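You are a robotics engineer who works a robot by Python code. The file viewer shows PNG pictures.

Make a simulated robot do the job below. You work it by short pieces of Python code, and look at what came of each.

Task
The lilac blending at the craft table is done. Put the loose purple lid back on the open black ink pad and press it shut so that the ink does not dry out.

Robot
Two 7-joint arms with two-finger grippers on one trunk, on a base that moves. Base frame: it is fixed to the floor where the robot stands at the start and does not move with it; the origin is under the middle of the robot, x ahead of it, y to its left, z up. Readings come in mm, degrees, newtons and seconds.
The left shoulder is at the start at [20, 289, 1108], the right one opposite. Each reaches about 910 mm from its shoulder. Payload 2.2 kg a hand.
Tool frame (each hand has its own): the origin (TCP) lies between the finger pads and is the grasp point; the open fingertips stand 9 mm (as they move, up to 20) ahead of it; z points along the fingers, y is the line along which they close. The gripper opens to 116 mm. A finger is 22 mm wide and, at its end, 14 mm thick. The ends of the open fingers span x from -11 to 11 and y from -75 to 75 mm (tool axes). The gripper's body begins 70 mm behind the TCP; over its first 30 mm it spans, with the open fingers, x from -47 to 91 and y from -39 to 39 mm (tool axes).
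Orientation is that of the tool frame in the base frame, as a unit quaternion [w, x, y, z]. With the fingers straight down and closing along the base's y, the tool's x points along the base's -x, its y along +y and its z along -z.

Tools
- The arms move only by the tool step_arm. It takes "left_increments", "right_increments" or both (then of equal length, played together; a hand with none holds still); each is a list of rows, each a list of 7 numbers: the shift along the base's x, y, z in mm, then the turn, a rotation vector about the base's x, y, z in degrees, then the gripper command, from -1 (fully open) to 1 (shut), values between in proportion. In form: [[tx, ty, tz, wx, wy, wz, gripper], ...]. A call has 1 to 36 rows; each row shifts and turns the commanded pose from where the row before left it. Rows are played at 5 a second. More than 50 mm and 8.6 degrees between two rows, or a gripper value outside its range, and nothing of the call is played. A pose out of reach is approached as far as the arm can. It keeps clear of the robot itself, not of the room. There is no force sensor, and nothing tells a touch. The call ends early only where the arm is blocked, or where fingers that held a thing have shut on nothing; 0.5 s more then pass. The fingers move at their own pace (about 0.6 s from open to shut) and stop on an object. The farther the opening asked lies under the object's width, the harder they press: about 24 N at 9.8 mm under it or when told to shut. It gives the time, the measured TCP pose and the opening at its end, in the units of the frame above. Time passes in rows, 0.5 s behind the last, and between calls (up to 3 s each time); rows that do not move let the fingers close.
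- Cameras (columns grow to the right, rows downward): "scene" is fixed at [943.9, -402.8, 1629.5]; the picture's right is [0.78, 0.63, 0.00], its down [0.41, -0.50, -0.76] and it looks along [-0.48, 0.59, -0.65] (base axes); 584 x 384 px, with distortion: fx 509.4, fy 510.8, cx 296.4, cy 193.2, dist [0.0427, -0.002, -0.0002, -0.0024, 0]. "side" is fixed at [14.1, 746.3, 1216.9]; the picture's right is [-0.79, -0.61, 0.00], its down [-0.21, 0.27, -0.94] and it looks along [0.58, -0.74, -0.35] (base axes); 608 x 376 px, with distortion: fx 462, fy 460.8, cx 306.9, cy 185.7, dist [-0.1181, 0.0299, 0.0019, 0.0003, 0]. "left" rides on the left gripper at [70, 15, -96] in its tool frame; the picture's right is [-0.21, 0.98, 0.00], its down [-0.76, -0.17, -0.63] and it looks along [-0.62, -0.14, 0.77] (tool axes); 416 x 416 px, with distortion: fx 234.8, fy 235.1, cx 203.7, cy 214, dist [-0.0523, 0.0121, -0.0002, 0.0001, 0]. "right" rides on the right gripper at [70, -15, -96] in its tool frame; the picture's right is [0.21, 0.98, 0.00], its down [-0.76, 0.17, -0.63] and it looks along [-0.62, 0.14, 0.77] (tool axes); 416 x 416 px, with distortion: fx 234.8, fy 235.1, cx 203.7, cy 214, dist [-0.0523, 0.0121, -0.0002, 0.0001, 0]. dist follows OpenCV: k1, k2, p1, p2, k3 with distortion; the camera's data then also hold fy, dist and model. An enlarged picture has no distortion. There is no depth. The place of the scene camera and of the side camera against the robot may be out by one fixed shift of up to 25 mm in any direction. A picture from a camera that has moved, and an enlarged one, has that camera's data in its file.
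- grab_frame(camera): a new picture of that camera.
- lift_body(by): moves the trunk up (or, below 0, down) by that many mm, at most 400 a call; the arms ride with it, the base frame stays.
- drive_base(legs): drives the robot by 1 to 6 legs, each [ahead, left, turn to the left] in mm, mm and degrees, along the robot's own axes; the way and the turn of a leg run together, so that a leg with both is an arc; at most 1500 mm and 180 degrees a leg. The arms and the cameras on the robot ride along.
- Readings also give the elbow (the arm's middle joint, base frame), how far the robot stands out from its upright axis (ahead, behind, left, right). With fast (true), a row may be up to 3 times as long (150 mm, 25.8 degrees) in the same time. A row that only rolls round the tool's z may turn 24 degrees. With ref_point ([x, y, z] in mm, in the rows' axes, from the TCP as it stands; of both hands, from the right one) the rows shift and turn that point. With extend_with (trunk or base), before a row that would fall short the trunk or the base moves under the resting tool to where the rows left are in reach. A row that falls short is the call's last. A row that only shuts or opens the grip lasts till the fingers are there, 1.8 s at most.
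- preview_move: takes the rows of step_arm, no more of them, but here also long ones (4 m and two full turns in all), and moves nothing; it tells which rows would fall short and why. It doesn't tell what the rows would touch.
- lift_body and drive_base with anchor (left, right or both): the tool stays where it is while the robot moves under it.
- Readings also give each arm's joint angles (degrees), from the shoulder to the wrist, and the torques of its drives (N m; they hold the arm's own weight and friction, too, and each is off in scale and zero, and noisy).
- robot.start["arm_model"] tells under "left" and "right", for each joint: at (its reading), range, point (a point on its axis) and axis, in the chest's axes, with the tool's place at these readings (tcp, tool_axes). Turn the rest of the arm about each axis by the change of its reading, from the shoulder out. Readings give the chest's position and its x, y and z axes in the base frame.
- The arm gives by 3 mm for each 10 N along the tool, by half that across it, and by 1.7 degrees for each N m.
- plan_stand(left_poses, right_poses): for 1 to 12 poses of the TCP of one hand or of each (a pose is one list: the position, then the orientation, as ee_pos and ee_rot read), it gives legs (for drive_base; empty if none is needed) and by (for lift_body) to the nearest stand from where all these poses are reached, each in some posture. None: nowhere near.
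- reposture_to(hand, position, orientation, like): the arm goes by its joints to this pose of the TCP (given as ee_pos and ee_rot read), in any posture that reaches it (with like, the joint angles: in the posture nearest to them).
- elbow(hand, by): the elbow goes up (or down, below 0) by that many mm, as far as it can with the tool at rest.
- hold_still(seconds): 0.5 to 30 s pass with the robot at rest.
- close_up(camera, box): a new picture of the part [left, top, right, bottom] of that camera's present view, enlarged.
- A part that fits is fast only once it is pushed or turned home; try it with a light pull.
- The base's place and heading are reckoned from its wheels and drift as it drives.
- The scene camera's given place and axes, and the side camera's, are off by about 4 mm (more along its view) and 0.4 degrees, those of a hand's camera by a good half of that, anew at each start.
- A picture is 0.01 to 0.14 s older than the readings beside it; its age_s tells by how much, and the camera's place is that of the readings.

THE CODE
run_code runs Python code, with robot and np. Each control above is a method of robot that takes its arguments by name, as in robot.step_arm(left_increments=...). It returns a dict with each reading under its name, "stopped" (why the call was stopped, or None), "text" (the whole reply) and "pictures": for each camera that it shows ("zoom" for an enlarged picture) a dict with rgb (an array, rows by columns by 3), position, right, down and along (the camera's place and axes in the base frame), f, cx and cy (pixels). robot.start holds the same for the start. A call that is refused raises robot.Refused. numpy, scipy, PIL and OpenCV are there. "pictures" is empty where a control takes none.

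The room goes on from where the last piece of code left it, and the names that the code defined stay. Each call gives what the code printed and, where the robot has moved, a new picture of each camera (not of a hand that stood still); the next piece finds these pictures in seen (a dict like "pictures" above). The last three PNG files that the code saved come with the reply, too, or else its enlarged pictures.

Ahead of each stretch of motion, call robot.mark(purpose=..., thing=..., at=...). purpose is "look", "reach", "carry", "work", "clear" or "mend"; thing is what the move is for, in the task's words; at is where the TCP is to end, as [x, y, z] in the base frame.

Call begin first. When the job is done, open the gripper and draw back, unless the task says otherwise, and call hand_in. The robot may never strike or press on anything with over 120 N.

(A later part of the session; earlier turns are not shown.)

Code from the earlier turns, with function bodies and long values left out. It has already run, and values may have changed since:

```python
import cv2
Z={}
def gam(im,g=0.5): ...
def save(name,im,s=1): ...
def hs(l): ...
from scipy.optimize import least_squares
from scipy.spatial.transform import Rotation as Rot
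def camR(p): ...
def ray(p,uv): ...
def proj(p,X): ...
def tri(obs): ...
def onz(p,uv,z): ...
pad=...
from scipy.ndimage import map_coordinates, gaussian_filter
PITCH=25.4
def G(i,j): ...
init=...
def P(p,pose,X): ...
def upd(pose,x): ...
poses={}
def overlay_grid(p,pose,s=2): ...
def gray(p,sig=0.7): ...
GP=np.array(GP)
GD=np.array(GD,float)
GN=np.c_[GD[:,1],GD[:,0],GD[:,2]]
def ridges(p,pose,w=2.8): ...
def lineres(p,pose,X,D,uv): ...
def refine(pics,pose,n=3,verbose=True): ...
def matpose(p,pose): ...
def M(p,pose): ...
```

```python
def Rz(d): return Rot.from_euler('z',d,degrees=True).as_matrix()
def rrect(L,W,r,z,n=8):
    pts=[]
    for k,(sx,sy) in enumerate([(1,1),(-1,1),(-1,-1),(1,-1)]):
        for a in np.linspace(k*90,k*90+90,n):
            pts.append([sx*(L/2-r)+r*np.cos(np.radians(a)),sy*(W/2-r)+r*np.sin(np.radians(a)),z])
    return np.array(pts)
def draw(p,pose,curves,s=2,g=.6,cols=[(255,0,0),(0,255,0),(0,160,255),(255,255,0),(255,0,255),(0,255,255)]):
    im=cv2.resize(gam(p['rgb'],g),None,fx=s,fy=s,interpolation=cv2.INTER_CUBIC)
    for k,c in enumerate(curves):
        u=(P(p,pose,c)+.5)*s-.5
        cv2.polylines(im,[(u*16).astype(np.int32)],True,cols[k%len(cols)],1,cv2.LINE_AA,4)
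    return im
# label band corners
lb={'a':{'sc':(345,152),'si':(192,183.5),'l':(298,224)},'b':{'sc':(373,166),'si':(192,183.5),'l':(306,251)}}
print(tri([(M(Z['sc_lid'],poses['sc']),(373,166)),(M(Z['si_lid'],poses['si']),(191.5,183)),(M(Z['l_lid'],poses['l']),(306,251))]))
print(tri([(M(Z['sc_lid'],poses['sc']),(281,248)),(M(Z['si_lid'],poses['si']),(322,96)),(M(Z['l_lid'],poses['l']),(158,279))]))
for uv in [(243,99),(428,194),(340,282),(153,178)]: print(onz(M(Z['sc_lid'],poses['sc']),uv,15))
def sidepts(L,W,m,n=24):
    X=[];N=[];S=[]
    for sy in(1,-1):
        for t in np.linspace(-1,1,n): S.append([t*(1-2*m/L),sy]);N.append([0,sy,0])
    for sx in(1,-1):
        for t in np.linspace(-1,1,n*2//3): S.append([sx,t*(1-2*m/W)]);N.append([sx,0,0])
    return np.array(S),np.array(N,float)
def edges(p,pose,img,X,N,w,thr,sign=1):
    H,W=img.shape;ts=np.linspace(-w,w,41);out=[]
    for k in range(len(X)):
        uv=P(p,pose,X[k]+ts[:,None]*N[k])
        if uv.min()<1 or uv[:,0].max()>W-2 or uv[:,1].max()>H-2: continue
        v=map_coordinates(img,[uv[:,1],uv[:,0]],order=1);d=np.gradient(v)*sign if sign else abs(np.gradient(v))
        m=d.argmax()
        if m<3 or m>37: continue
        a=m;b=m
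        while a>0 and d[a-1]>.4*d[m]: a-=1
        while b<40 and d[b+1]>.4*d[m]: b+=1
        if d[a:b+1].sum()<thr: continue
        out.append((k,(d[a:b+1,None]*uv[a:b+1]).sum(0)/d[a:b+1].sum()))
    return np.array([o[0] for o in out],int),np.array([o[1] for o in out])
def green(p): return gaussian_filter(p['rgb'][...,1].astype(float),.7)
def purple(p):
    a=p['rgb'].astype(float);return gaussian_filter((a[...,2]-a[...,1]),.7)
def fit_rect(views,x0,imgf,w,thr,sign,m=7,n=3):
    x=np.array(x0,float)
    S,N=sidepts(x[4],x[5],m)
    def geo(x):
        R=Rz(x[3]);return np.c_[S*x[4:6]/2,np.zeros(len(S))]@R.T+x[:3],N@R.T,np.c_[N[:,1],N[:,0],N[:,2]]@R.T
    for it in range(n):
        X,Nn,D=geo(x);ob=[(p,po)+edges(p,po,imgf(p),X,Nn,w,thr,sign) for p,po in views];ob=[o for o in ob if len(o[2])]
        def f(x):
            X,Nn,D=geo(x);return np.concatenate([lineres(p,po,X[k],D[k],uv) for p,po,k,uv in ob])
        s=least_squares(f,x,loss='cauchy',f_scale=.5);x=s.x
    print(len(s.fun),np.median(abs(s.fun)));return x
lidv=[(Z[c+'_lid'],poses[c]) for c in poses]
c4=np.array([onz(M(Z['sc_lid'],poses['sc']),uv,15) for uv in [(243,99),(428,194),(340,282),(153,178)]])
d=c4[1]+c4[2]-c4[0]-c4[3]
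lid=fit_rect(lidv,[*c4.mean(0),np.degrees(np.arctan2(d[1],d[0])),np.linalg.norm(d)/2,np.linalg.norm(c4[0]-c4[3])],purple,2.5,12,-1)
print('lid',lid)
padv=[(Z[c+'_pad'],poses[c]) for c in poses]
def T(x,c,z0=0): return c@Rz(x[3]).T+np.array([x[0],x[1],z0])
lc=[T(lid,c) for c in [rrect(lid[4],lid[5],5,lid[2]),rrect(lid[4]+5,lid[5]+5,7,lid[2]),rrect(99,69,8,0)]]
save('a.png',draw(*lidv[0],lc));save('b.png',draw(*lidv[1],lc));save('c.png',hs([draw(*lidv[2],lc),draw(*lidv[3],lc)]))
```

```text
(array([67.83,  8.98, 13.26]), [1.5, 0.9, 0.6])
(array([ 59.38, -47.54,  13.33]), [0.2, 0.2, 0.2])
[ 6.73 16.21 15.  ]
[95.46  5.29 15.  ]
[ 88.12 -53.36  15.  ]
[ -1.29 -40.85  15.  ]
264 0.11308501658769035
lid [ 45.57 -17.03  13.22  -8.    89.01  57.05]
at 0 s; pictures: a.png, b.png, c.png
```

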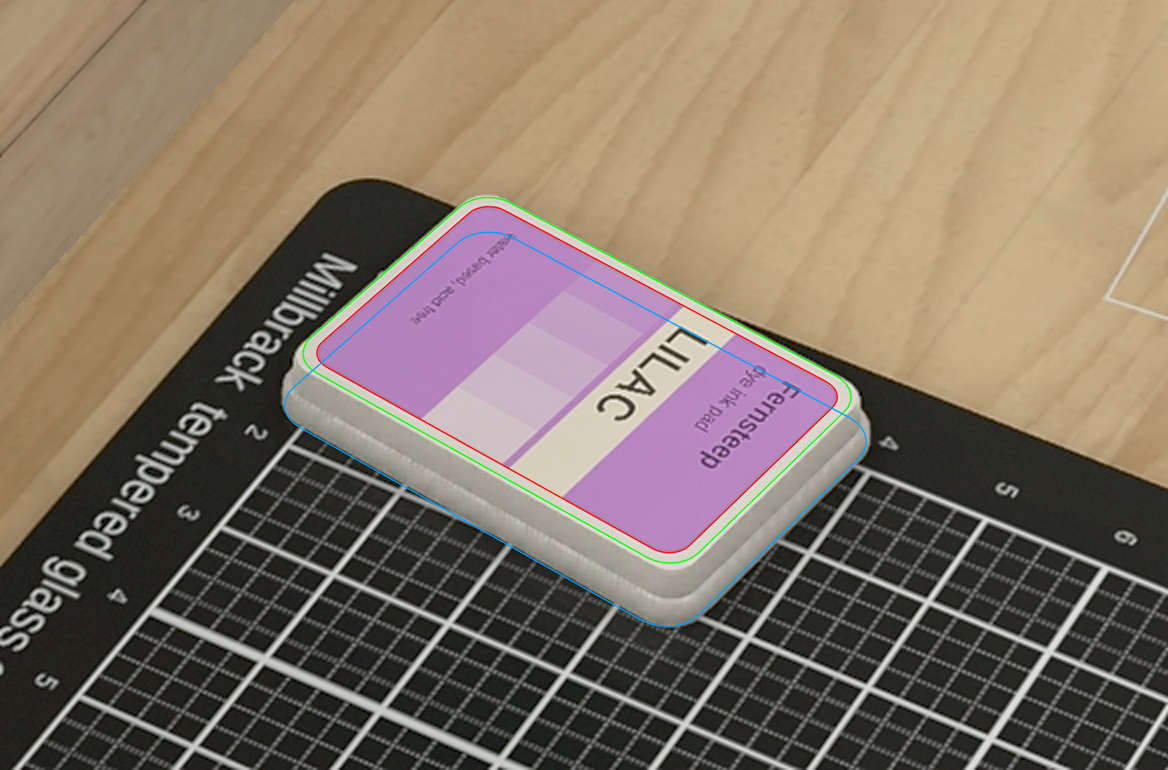

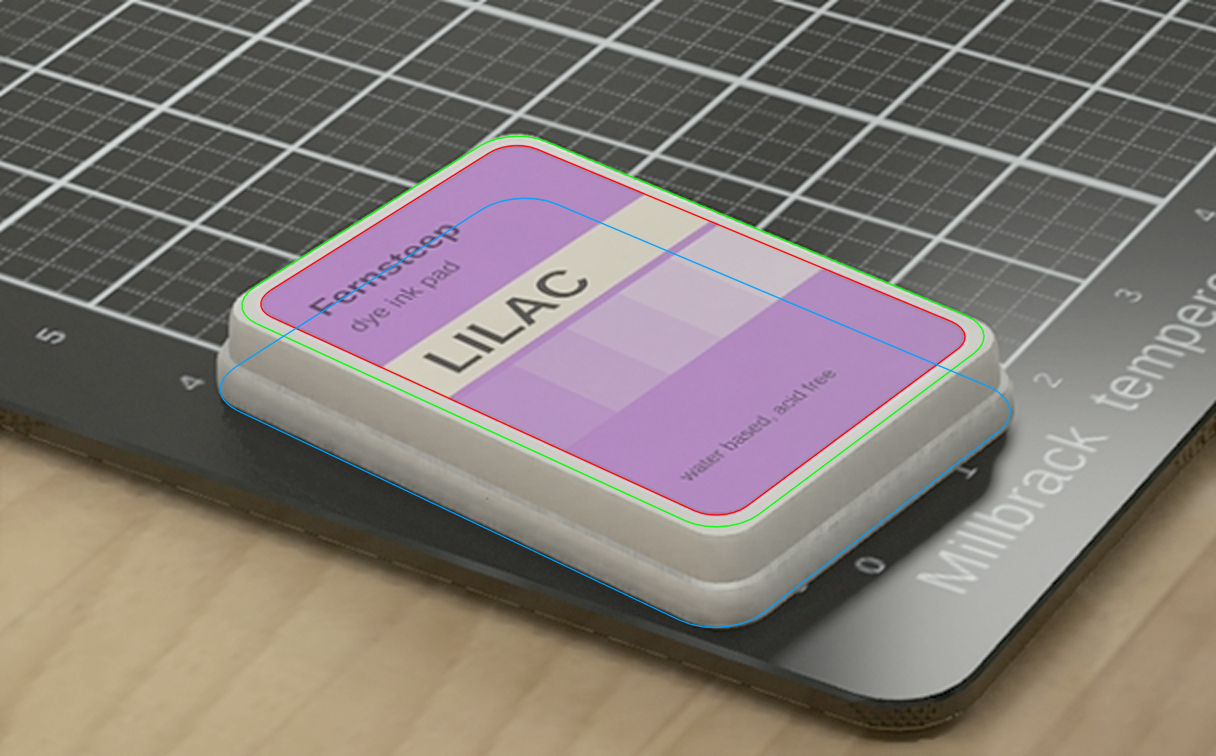

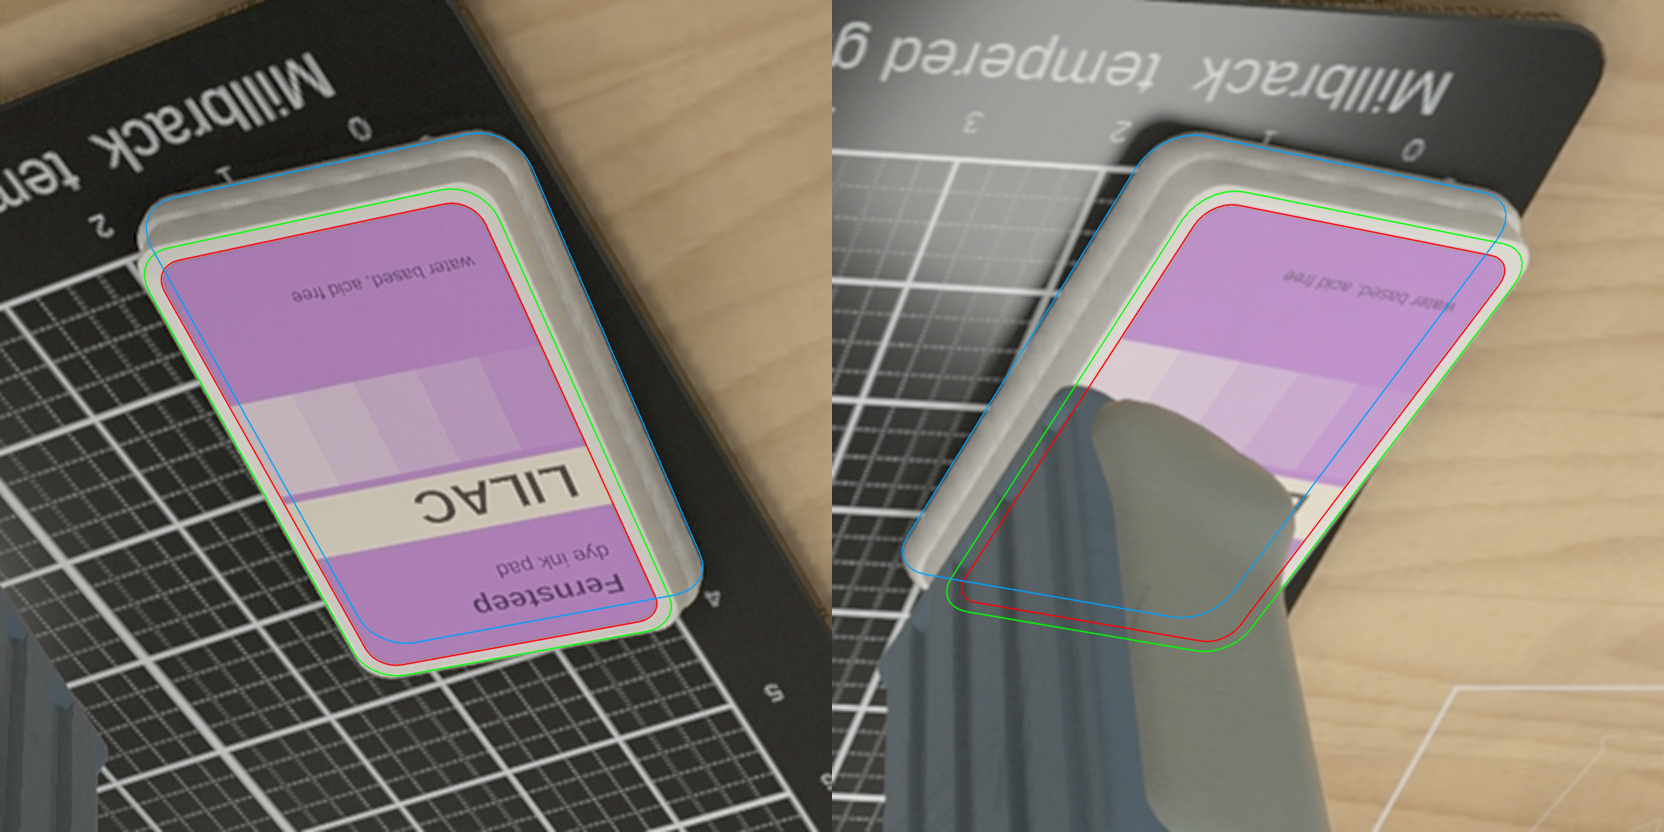

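```python
def lg(p): return gaussian_filter(255*(p['rgb'].astype(float).mean(2)/255)**.5,.8)
padx=fit_rect(padv,[243.5,-48.8,15.2,-32.3,87,56],lg,1.6,6,0,m=5)
print(padx)
PADC=[rrect(padx[4],padx[5],2,padx[2]),rrect(93,61,5,10.5),rrect(100,68,8,0),rrect(100,68,8,4.5)]
pc=[T(padx,c) for c in PADC]
save('a.png',draw(*padv[0],pc,g=.45));save('b.png',draw(*padv[1],pc,g=.45));save('c.png',hs([draw(*padv[2],pc,g=.45),draw(*padv[3],pc,g=.45)]))
print(robot.start['arm_model']['left'])
```

```text
258 0.48424229325002915
[243.31 -49.03  15.95 -32.28  86.77  55.36]
{'at': [170.0, -6.28, -35.37, 128.66, 14.84, -47.55, -44.49], 'range': [[-66.0, 170.0], [-23.0, 147.0], [-147.0, 147.0], [2.0, 144.0], [-164.0, 164.0], [-115.0, 115.0], [-172.0, 172.0]], 'point': [[16.6, 213.9, 1.4], [16.6, 286.9, 1.5], [35.1, 274.7, 108.5], [103.8, 264.5, 355.6], [180.8, 328.8, 305.9], [301.9, 447.3, 152.6], [302.2, 447.4, 97.6]], 'axis': [[0.0, -1.0, -0.0015], [-0.9853, -0.0003, 0.1706], [-0.1696, 0.111, -0.9792], [-0.5552, 0.8102, 0.188], [-0.5298, -0.5187, 0.671], [0.7008, -0.7133, 0.002], [-0.0052, -0.0023, 1.0]], 'slides': [False, False, False, False, False, False, False], 'tcp': [303.0, 447.8, -55.0], 'tool_axes': [[-1.0, -0.0001, -0.0052], [-0.0001, 1.0, 0.0023], [0.0052, 0.0023, -1.0]]}
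at 0 s; pictures: a.png, b.png, c.png
```

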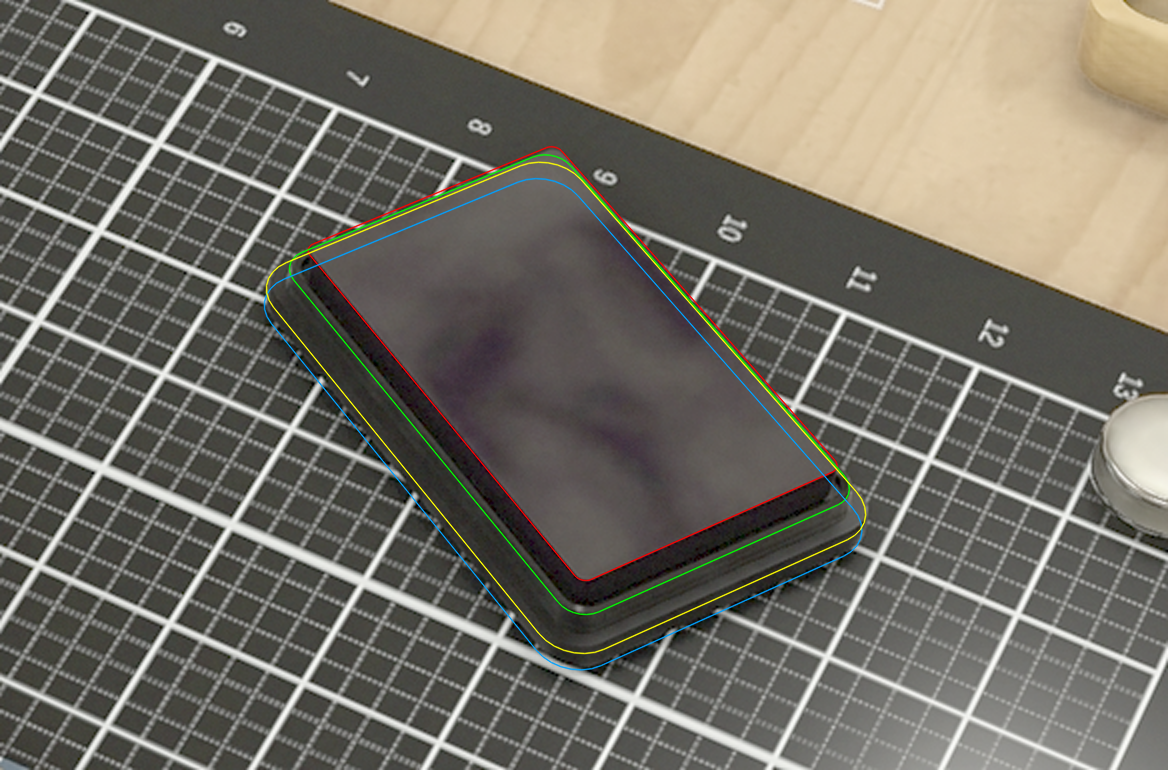

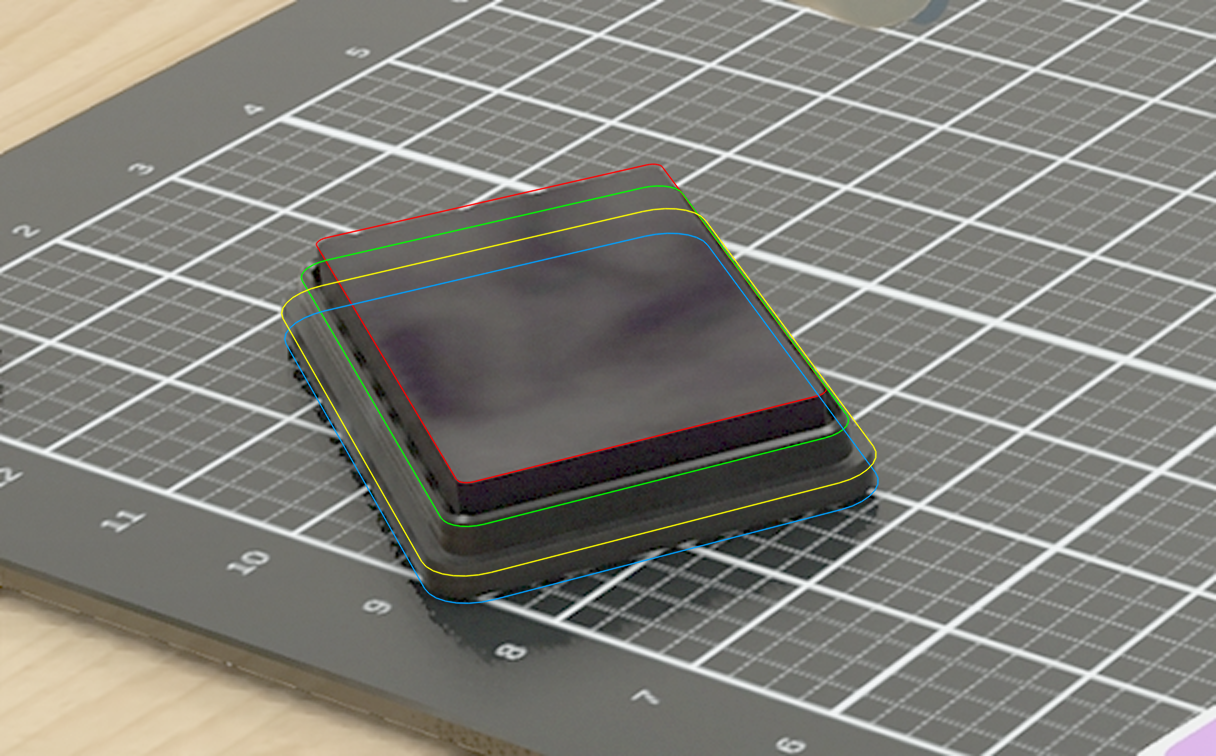

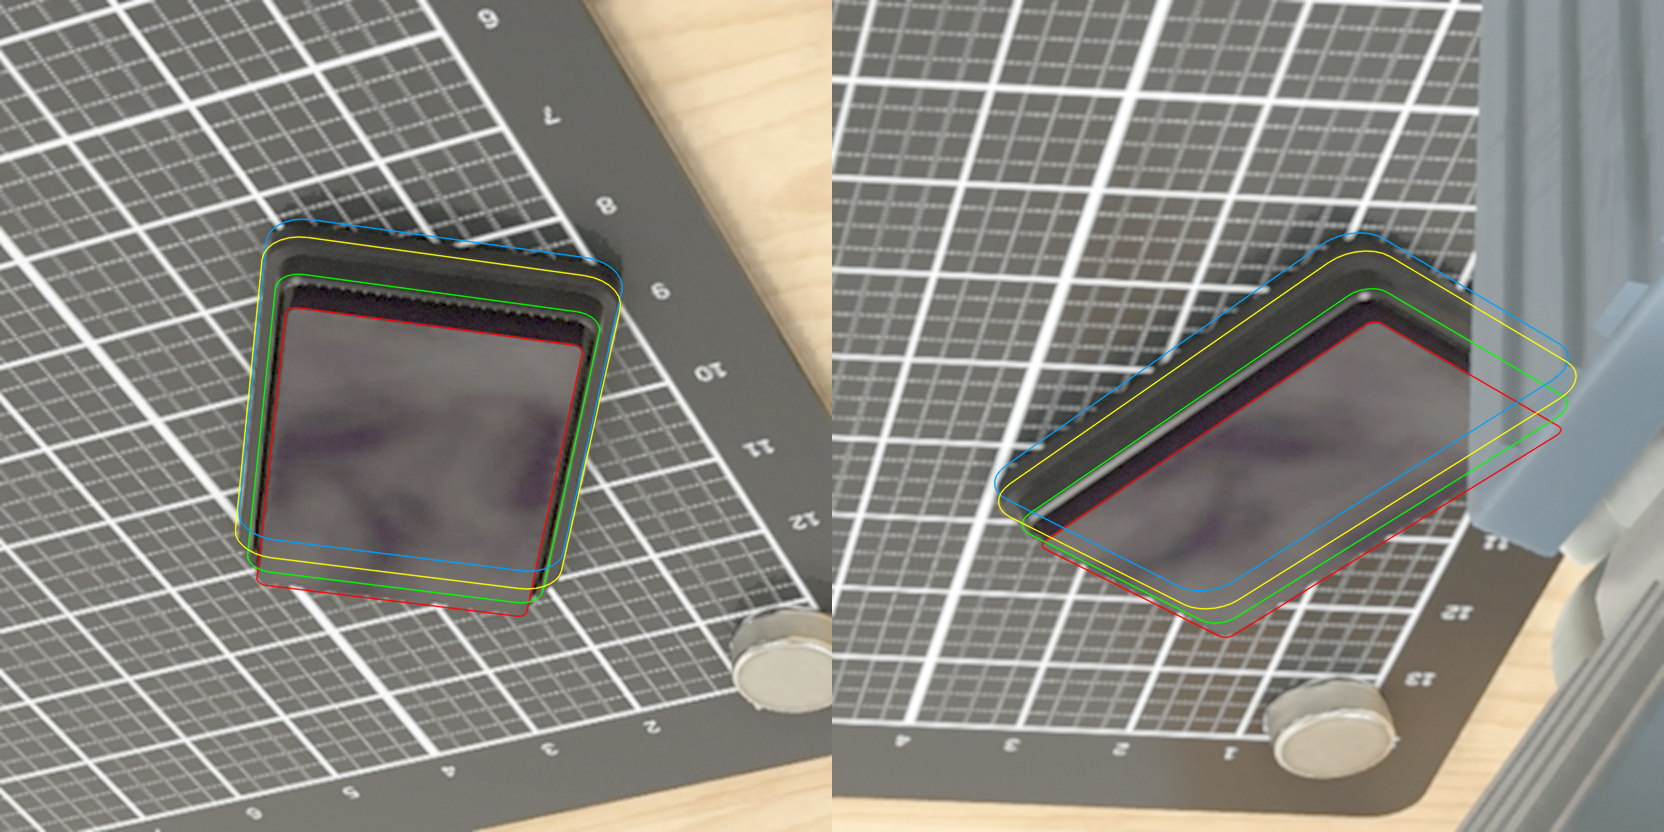

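```python
O=np.array([400.3,300.3,786.1]);YAW=8.7
def Wd(x): return O+Rz(YAW)@np.array(x,float)
print(Wd([*lid[:2],0]),lid[3]+YAW,Wd([*padx[:2],0]),padx[3]+YAW)
def gcmd(w): return float(np.clip(1-2*w/116,-1,1))
from math import comb
def path(ctrl,n,rot=(0,0,0),g0=1,g1=None,rspan=(0,1)):
    ctrl=np.array(ctrl,float);m=len(ctrl)-1;g1=g0 if g1 is None else g1
    u=np.linspace(0,1,400);B=sum(comb(m,k)*((1-u)**(m-k)*u**k)[:,None]*ctrl[k] for k in range(m+1))
    s=np.r_[0,np.cumsum(np.linalg.norm(np.diff(B,axis=0),axis=1))];s/=max(s[-1],1e-9)
    t=np.linspace(0,1,n+1);e=3*t**2-2*t**3
    pts=np.c_[[np.interp(e,s,B[:,k]) for k in range(3)]].T
    r=np.clip((t-rspan[0])/(rspan[1]-rspan[0]),0,1);r=3*r**2-2*r**3
    return [[*map(float,pts[k+1]-pts[k]),*map(float,np.array(rot)*(r[k+1]-r[k])),float(g0+(g1-g0)*e[k+1])] for k in range(n)]
def Q(r): q=r['left_ee_rot'];return Rot.from_quat([q[1],q[2],q[3],q[0]])
def Rdown(yaw): return Rot.from_euler('z',yaw,degrees=True)*Rot.from_quat([0,1,0,0])
p0=np.array(robot.start['left_ee_pos']);hov=Wd([*lid[:2],52])
rv=(Rdown(lid[3]+YAW)*Q(robot.start).inv()).as_rotvec(degrees=True);print(rv)
rows1=path([p0,hov+[0,0,130],hov],13,rv,-1,gcmd(86))
r=robot.preview_move(left_increments=rows1+[[0,0,-33,0,0,0,0],[0,0,50,0,0,0,0],[200,-2,0,0,0,-24.3,0],[0,0,-60,0,0,0,0]])
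print(r['text'])
```

```text
[447.92 290.36 786.1 ] 0.7003530100982314 [648.22 288.64 786.1 ] -23.58095366908336
[ 0.   -0.11  0.81]
every row is in reach
at 0 s; pictures: scene, side
```

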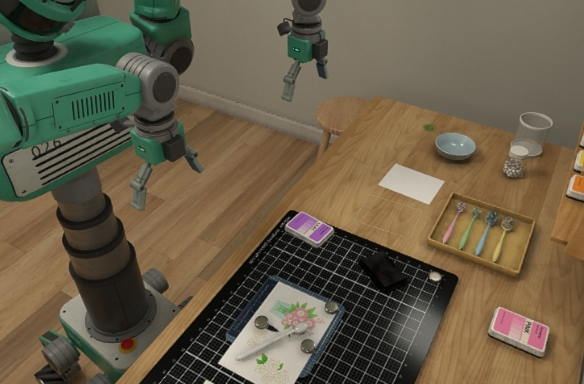

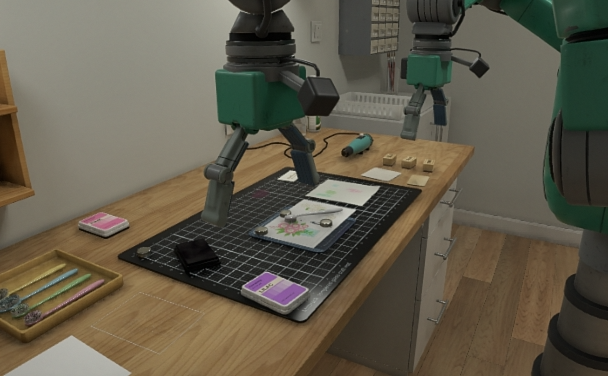

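```python
robot.mark(purpose='reach',thing='purple lid',at=[float(v) for v in Wd([*lid[:2],19])])
LOG=[]
def go(rows):
    r=robot.step_arm(left_increments=rows);LOG.append(r)
    print(r['stopped'],r['time_s'],r['left_ee_pos'],(Q(r)*Rdown(0).inv()).as_rotvec(degrees=True),r['left_grip_width'],r['left_joint angles'],r['left_joint torques'],r['robot x, y, heading'],r['chest position']);return r
r=go(rows1)
def cu(c,box): return robot.close_up(camera=c,box=[int(v) for v in box])['pictures']['zoom']
H1={'l':cu('left',[0,0,416,416]),'l2':cu('left',[50,100,380,340]),'sc':cu('scene',[255,170,365,250]),'si':cu('side',[215,235,335,320])}
save('a.png',gam(H1['l']['rgb'],.7),2);save('b.png',gam(H1['sc']['rgb'],.7),2);save('c.png',gam(H1['si']['rgb'],.7),2)
```

```text
None 3.6 [447.0, 289.3, 838.9] [ 0.23 -0.23  0.57] 85.0 [136.1, -11.6, -8.2, 115.7, 34.7, -24.6, -29.5] [17.79, 1.71, -2.67, -3.78, -0.08, 0.09, 0.01] [1.8, 0.3, 0.1] [4.6, 1.7, 1106.4]
at 4 s; pictures: scene, left, side, a.png, b.png, c.png
```

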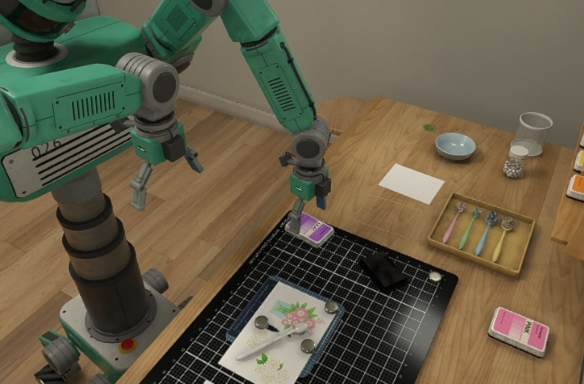

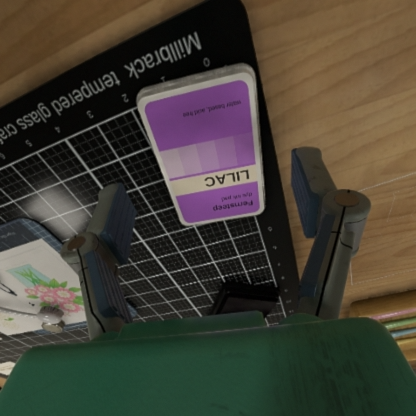

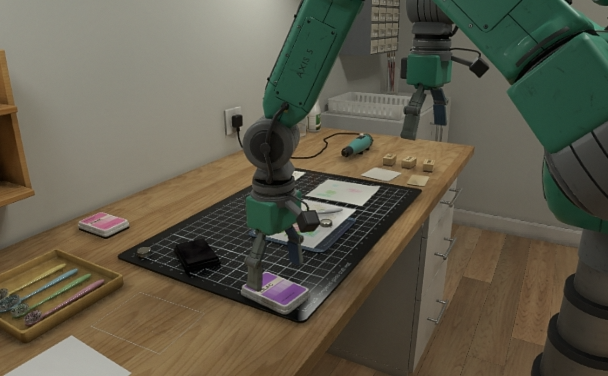

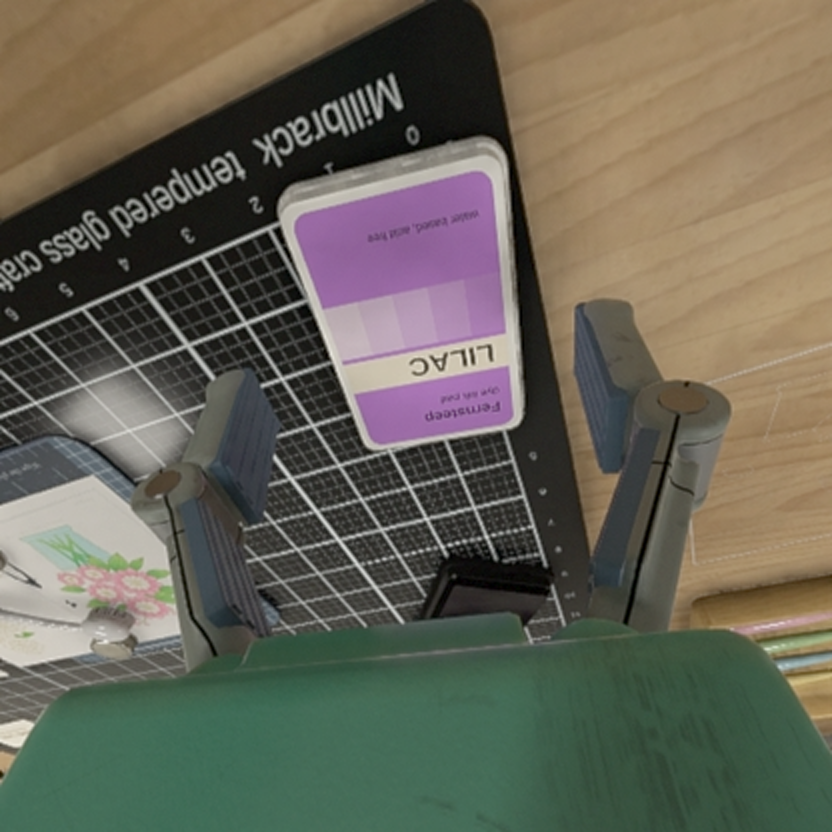

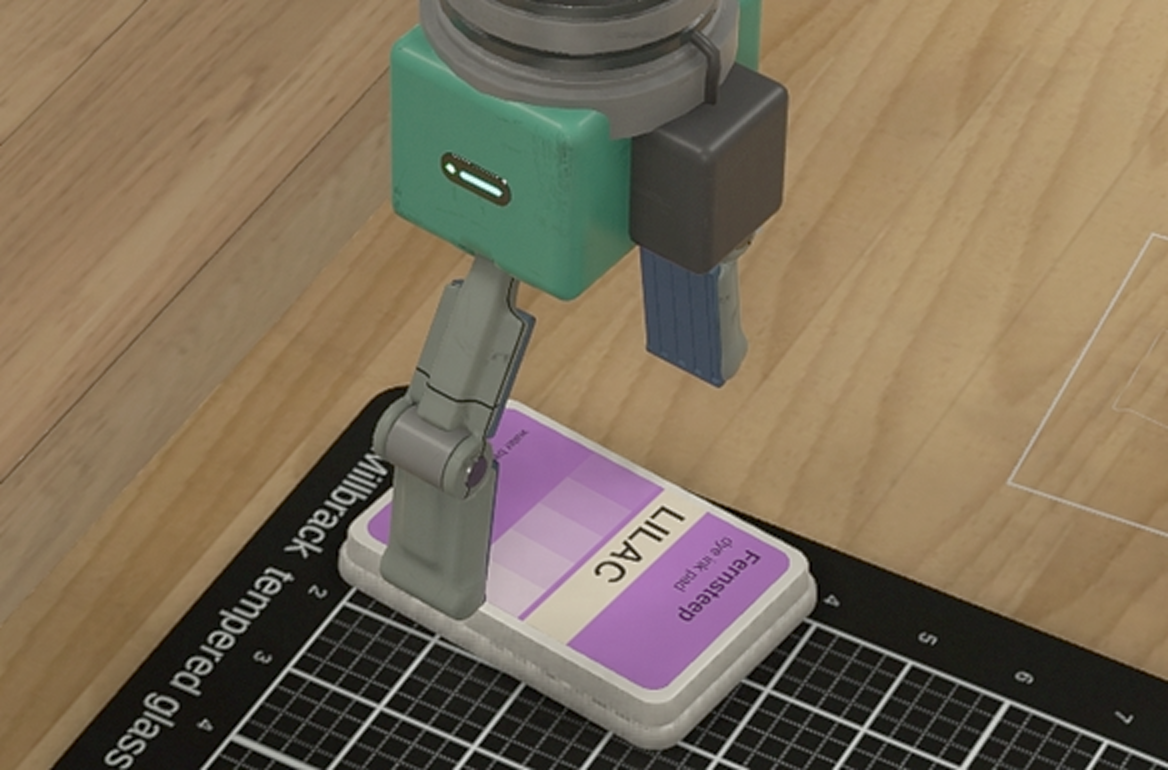

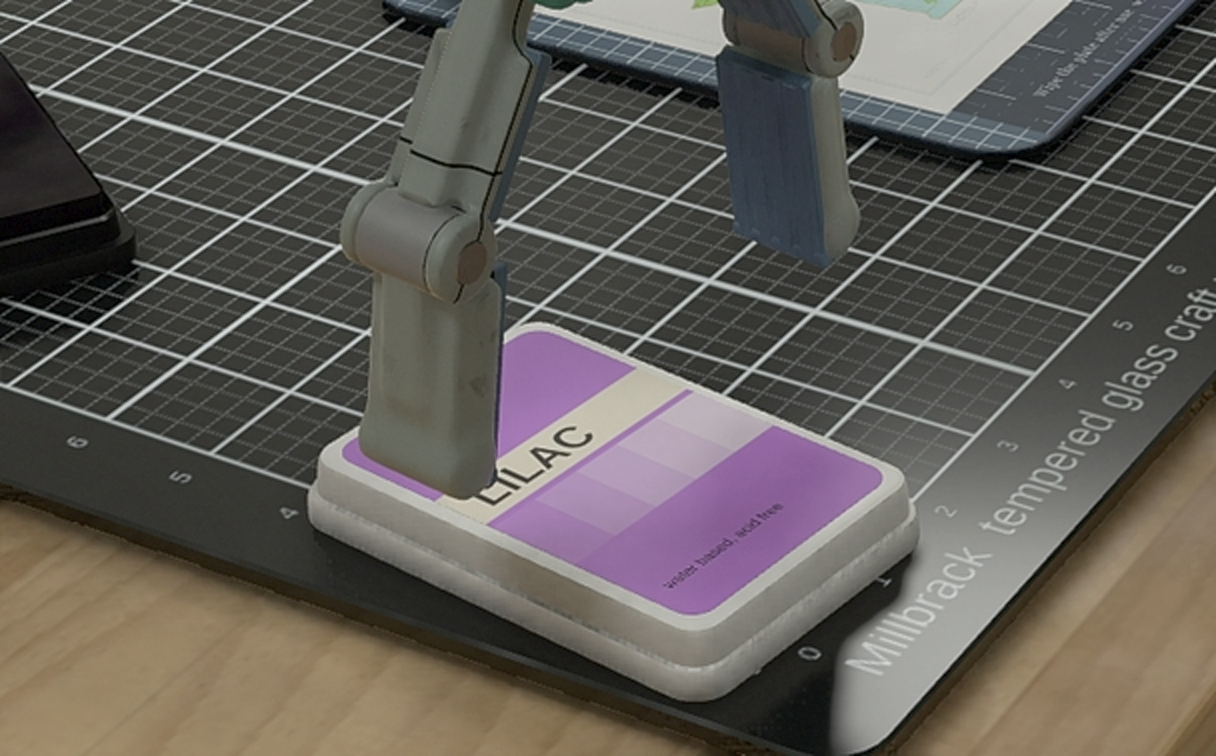

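```python
def handpose(pics,guess=None):
    p=pics[0];R0=Rz(YAW)
    pose=(camR(p)@R0,R0.T@(p['position']-np.array([398.4,302.8,787.7]))) if guess is None else guess
    return refine(pics,pose,5)
hp1=handpose([H1['l'],H1['l2']])
Rm,t=matpose(H1['l'],hp1);print(Rot.from_matrix(Rm).as_rotvec(degrees=True),t, H1['l']['position']-Rz(YAW)@hp1[1])
tcp_m=Rm.T@(np.array(r['left_ee_pos'])-t);print('tcp in mat',tcp_m)
def fingers(tcp,Rt,w,ahead):
    out=[]
    for s in(1,-1):
        out.append(np.array([[-11,s*w/2,ahead],[11,s*w/2,ahead],[11,s*w/2,ahead-40],[-11,s*w/2,ahead-40]])@Rt.T+tcp)
    return out
Rt=Rz(YAW).T@Q(r).as_matrix()
# pad corner triangulation
a,e=tri([(M(H1['sc'],poses['sc']),(647/2,351/2)),(M(H1['l'],hp1),(575/2,305/2)),(M(H1['si'],poses['si']),(497/2,484/2))]);print(a,e)
b,e=tri([(M(H1['si'],poses['si']),(823/2,268/2)),(M(H1['l'],hp1),(252/2,369/2))]);print(b,e)
fc=fingers(tcp_m,Rt,85,16)
save('a.png',draw(H1['l2'],hp1,fc,s=3));save('b.png',draw(H1['sc'],poses['sc'],fc));save('c.png',draw(H1['si'],poses['si'],fc))
```

```text
n 315 med 0.039
[0.41 0.04 8.62] [399.68 303.87 787.25] [399.86 302.85 787.28]
tcp in mat [ 44.6  -21.13  51.81]
[39.24 28.44 37.01] [0.1, 0.4, 0.5]
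[ 26.37 -62.73  36.67] [0.6, 0.6]
at 4 s; pictures: a.png, b.png, c.png
```

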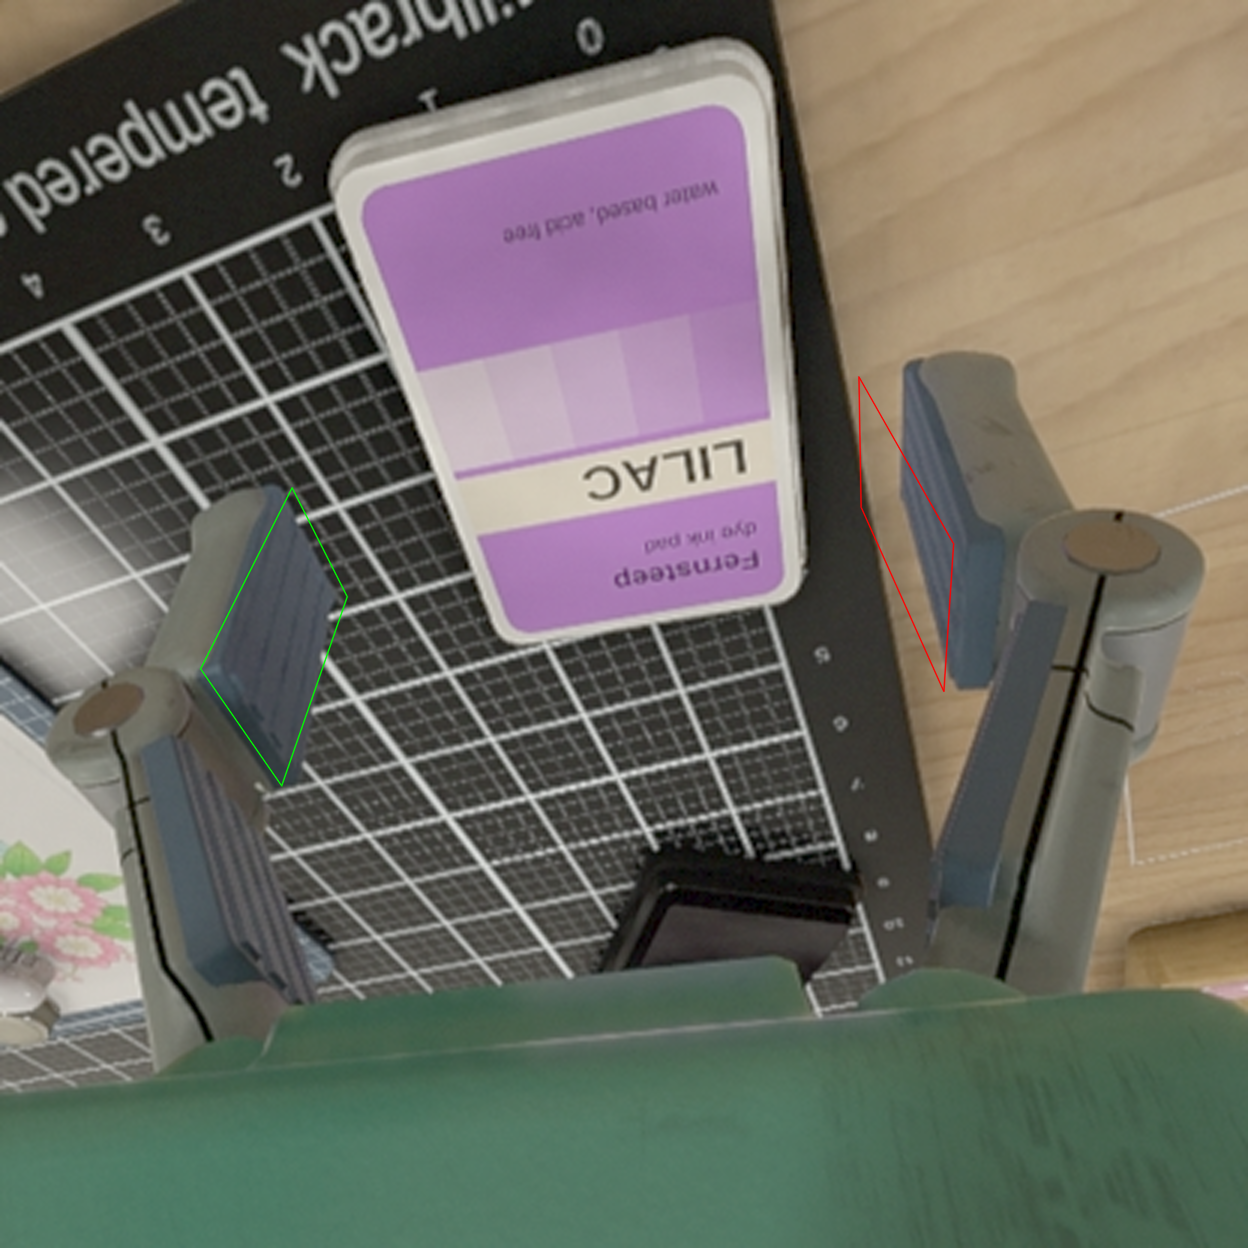

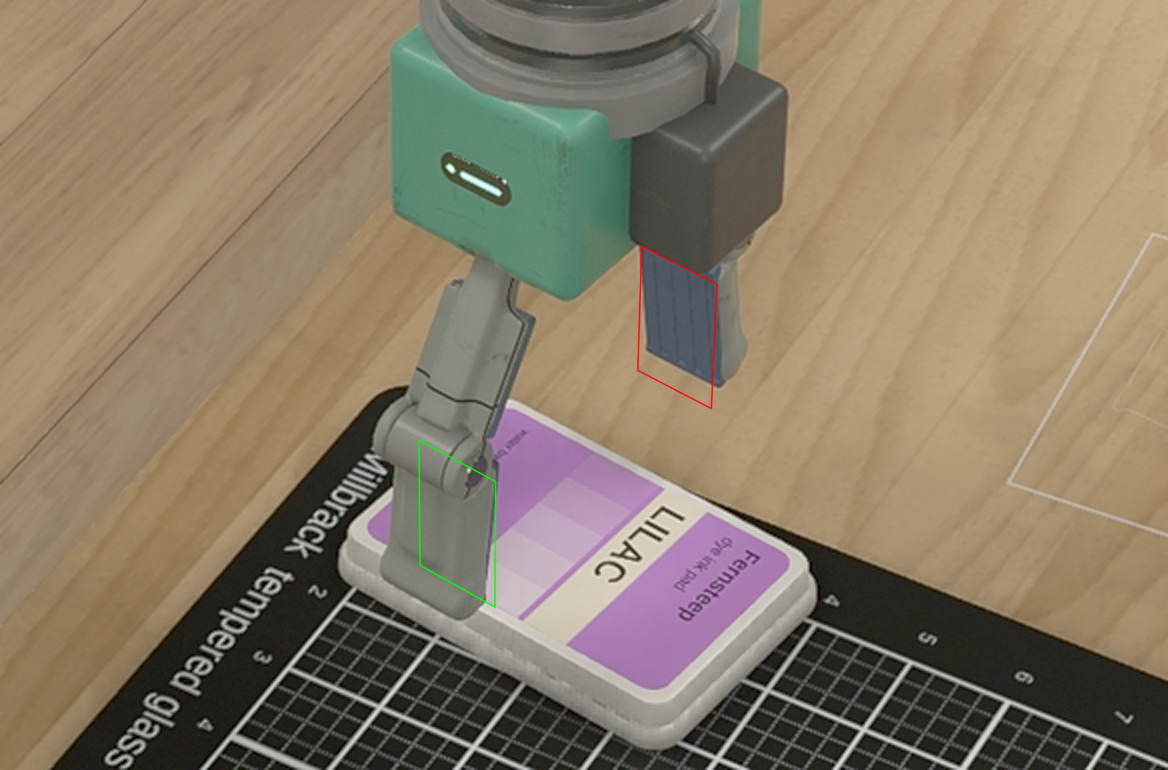

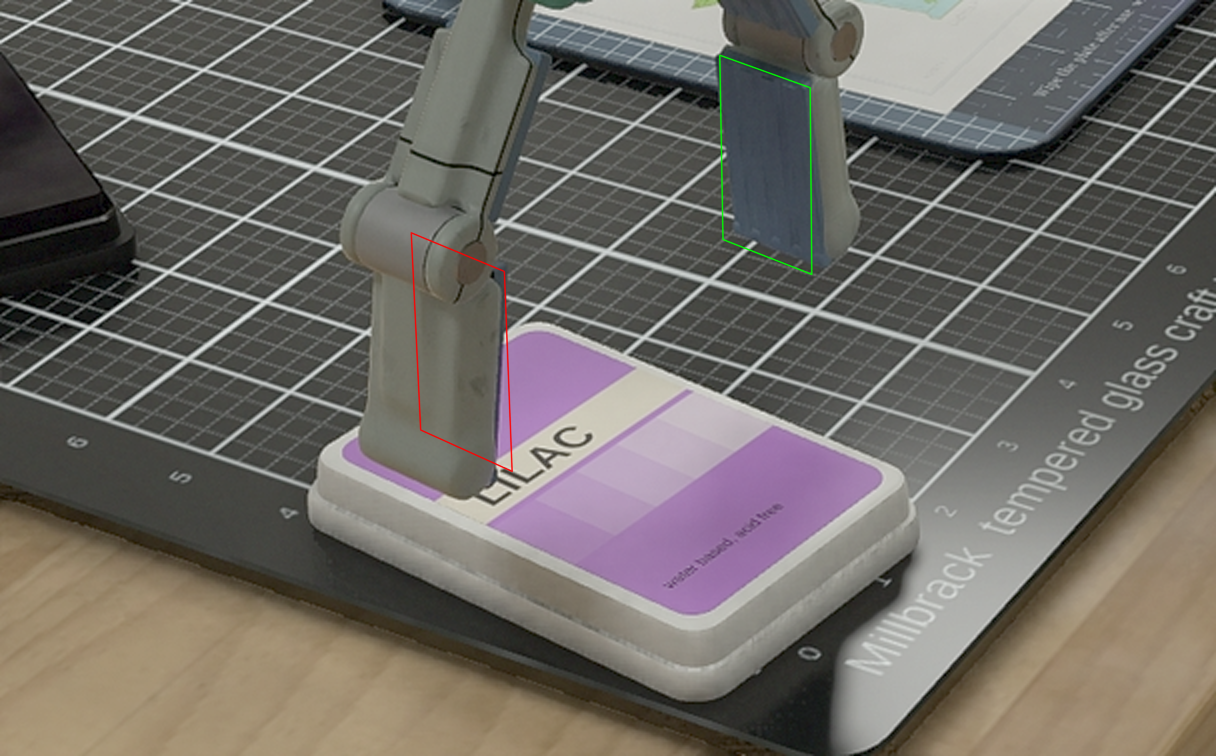

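```python
g=gcmd(86)
rows=path([[0,0,0],[1.6,1.9,-10],[1.6,1.9,-32.3]],5,(-0.2,0.2,0.1),g,g)+[[0,0,0,0,0,0,gcmd(70)],[0,0,0,0,0,0,1],[0,0,0,0,0,0,1]]
r=go(rows)
H2={'l':cu('left',[0,0,416,416]),'l2':cu('left',[90,80,350,340]),'sc':cu('scene',[265,190,355,255]),'si':cu('side',[225,250,325,322])}
save('a.png',gam(H2['l2']['rgb'],.7),2);save('b.png',gam(H2['sc']['rgb'],.7),2);save('c.png',gam(H2['si']['rgb'],.7),2)
```

```text
None 6.6 [448.2, 290.5, 806.2] [0.   0.34 1.03] 63.9 [131.4, -9.8, -7.3, 114.2, 35.1, -21.0, -29.7] [17.43, 1.18, -2.47, -3.97, -0.05, -0.12, 0.05] [1.8, 0.3, 0.1] [4.6, 1.7, 1106.4]
at 7 s; pictures: scene, left, side, a.png, b.png, c.png
```

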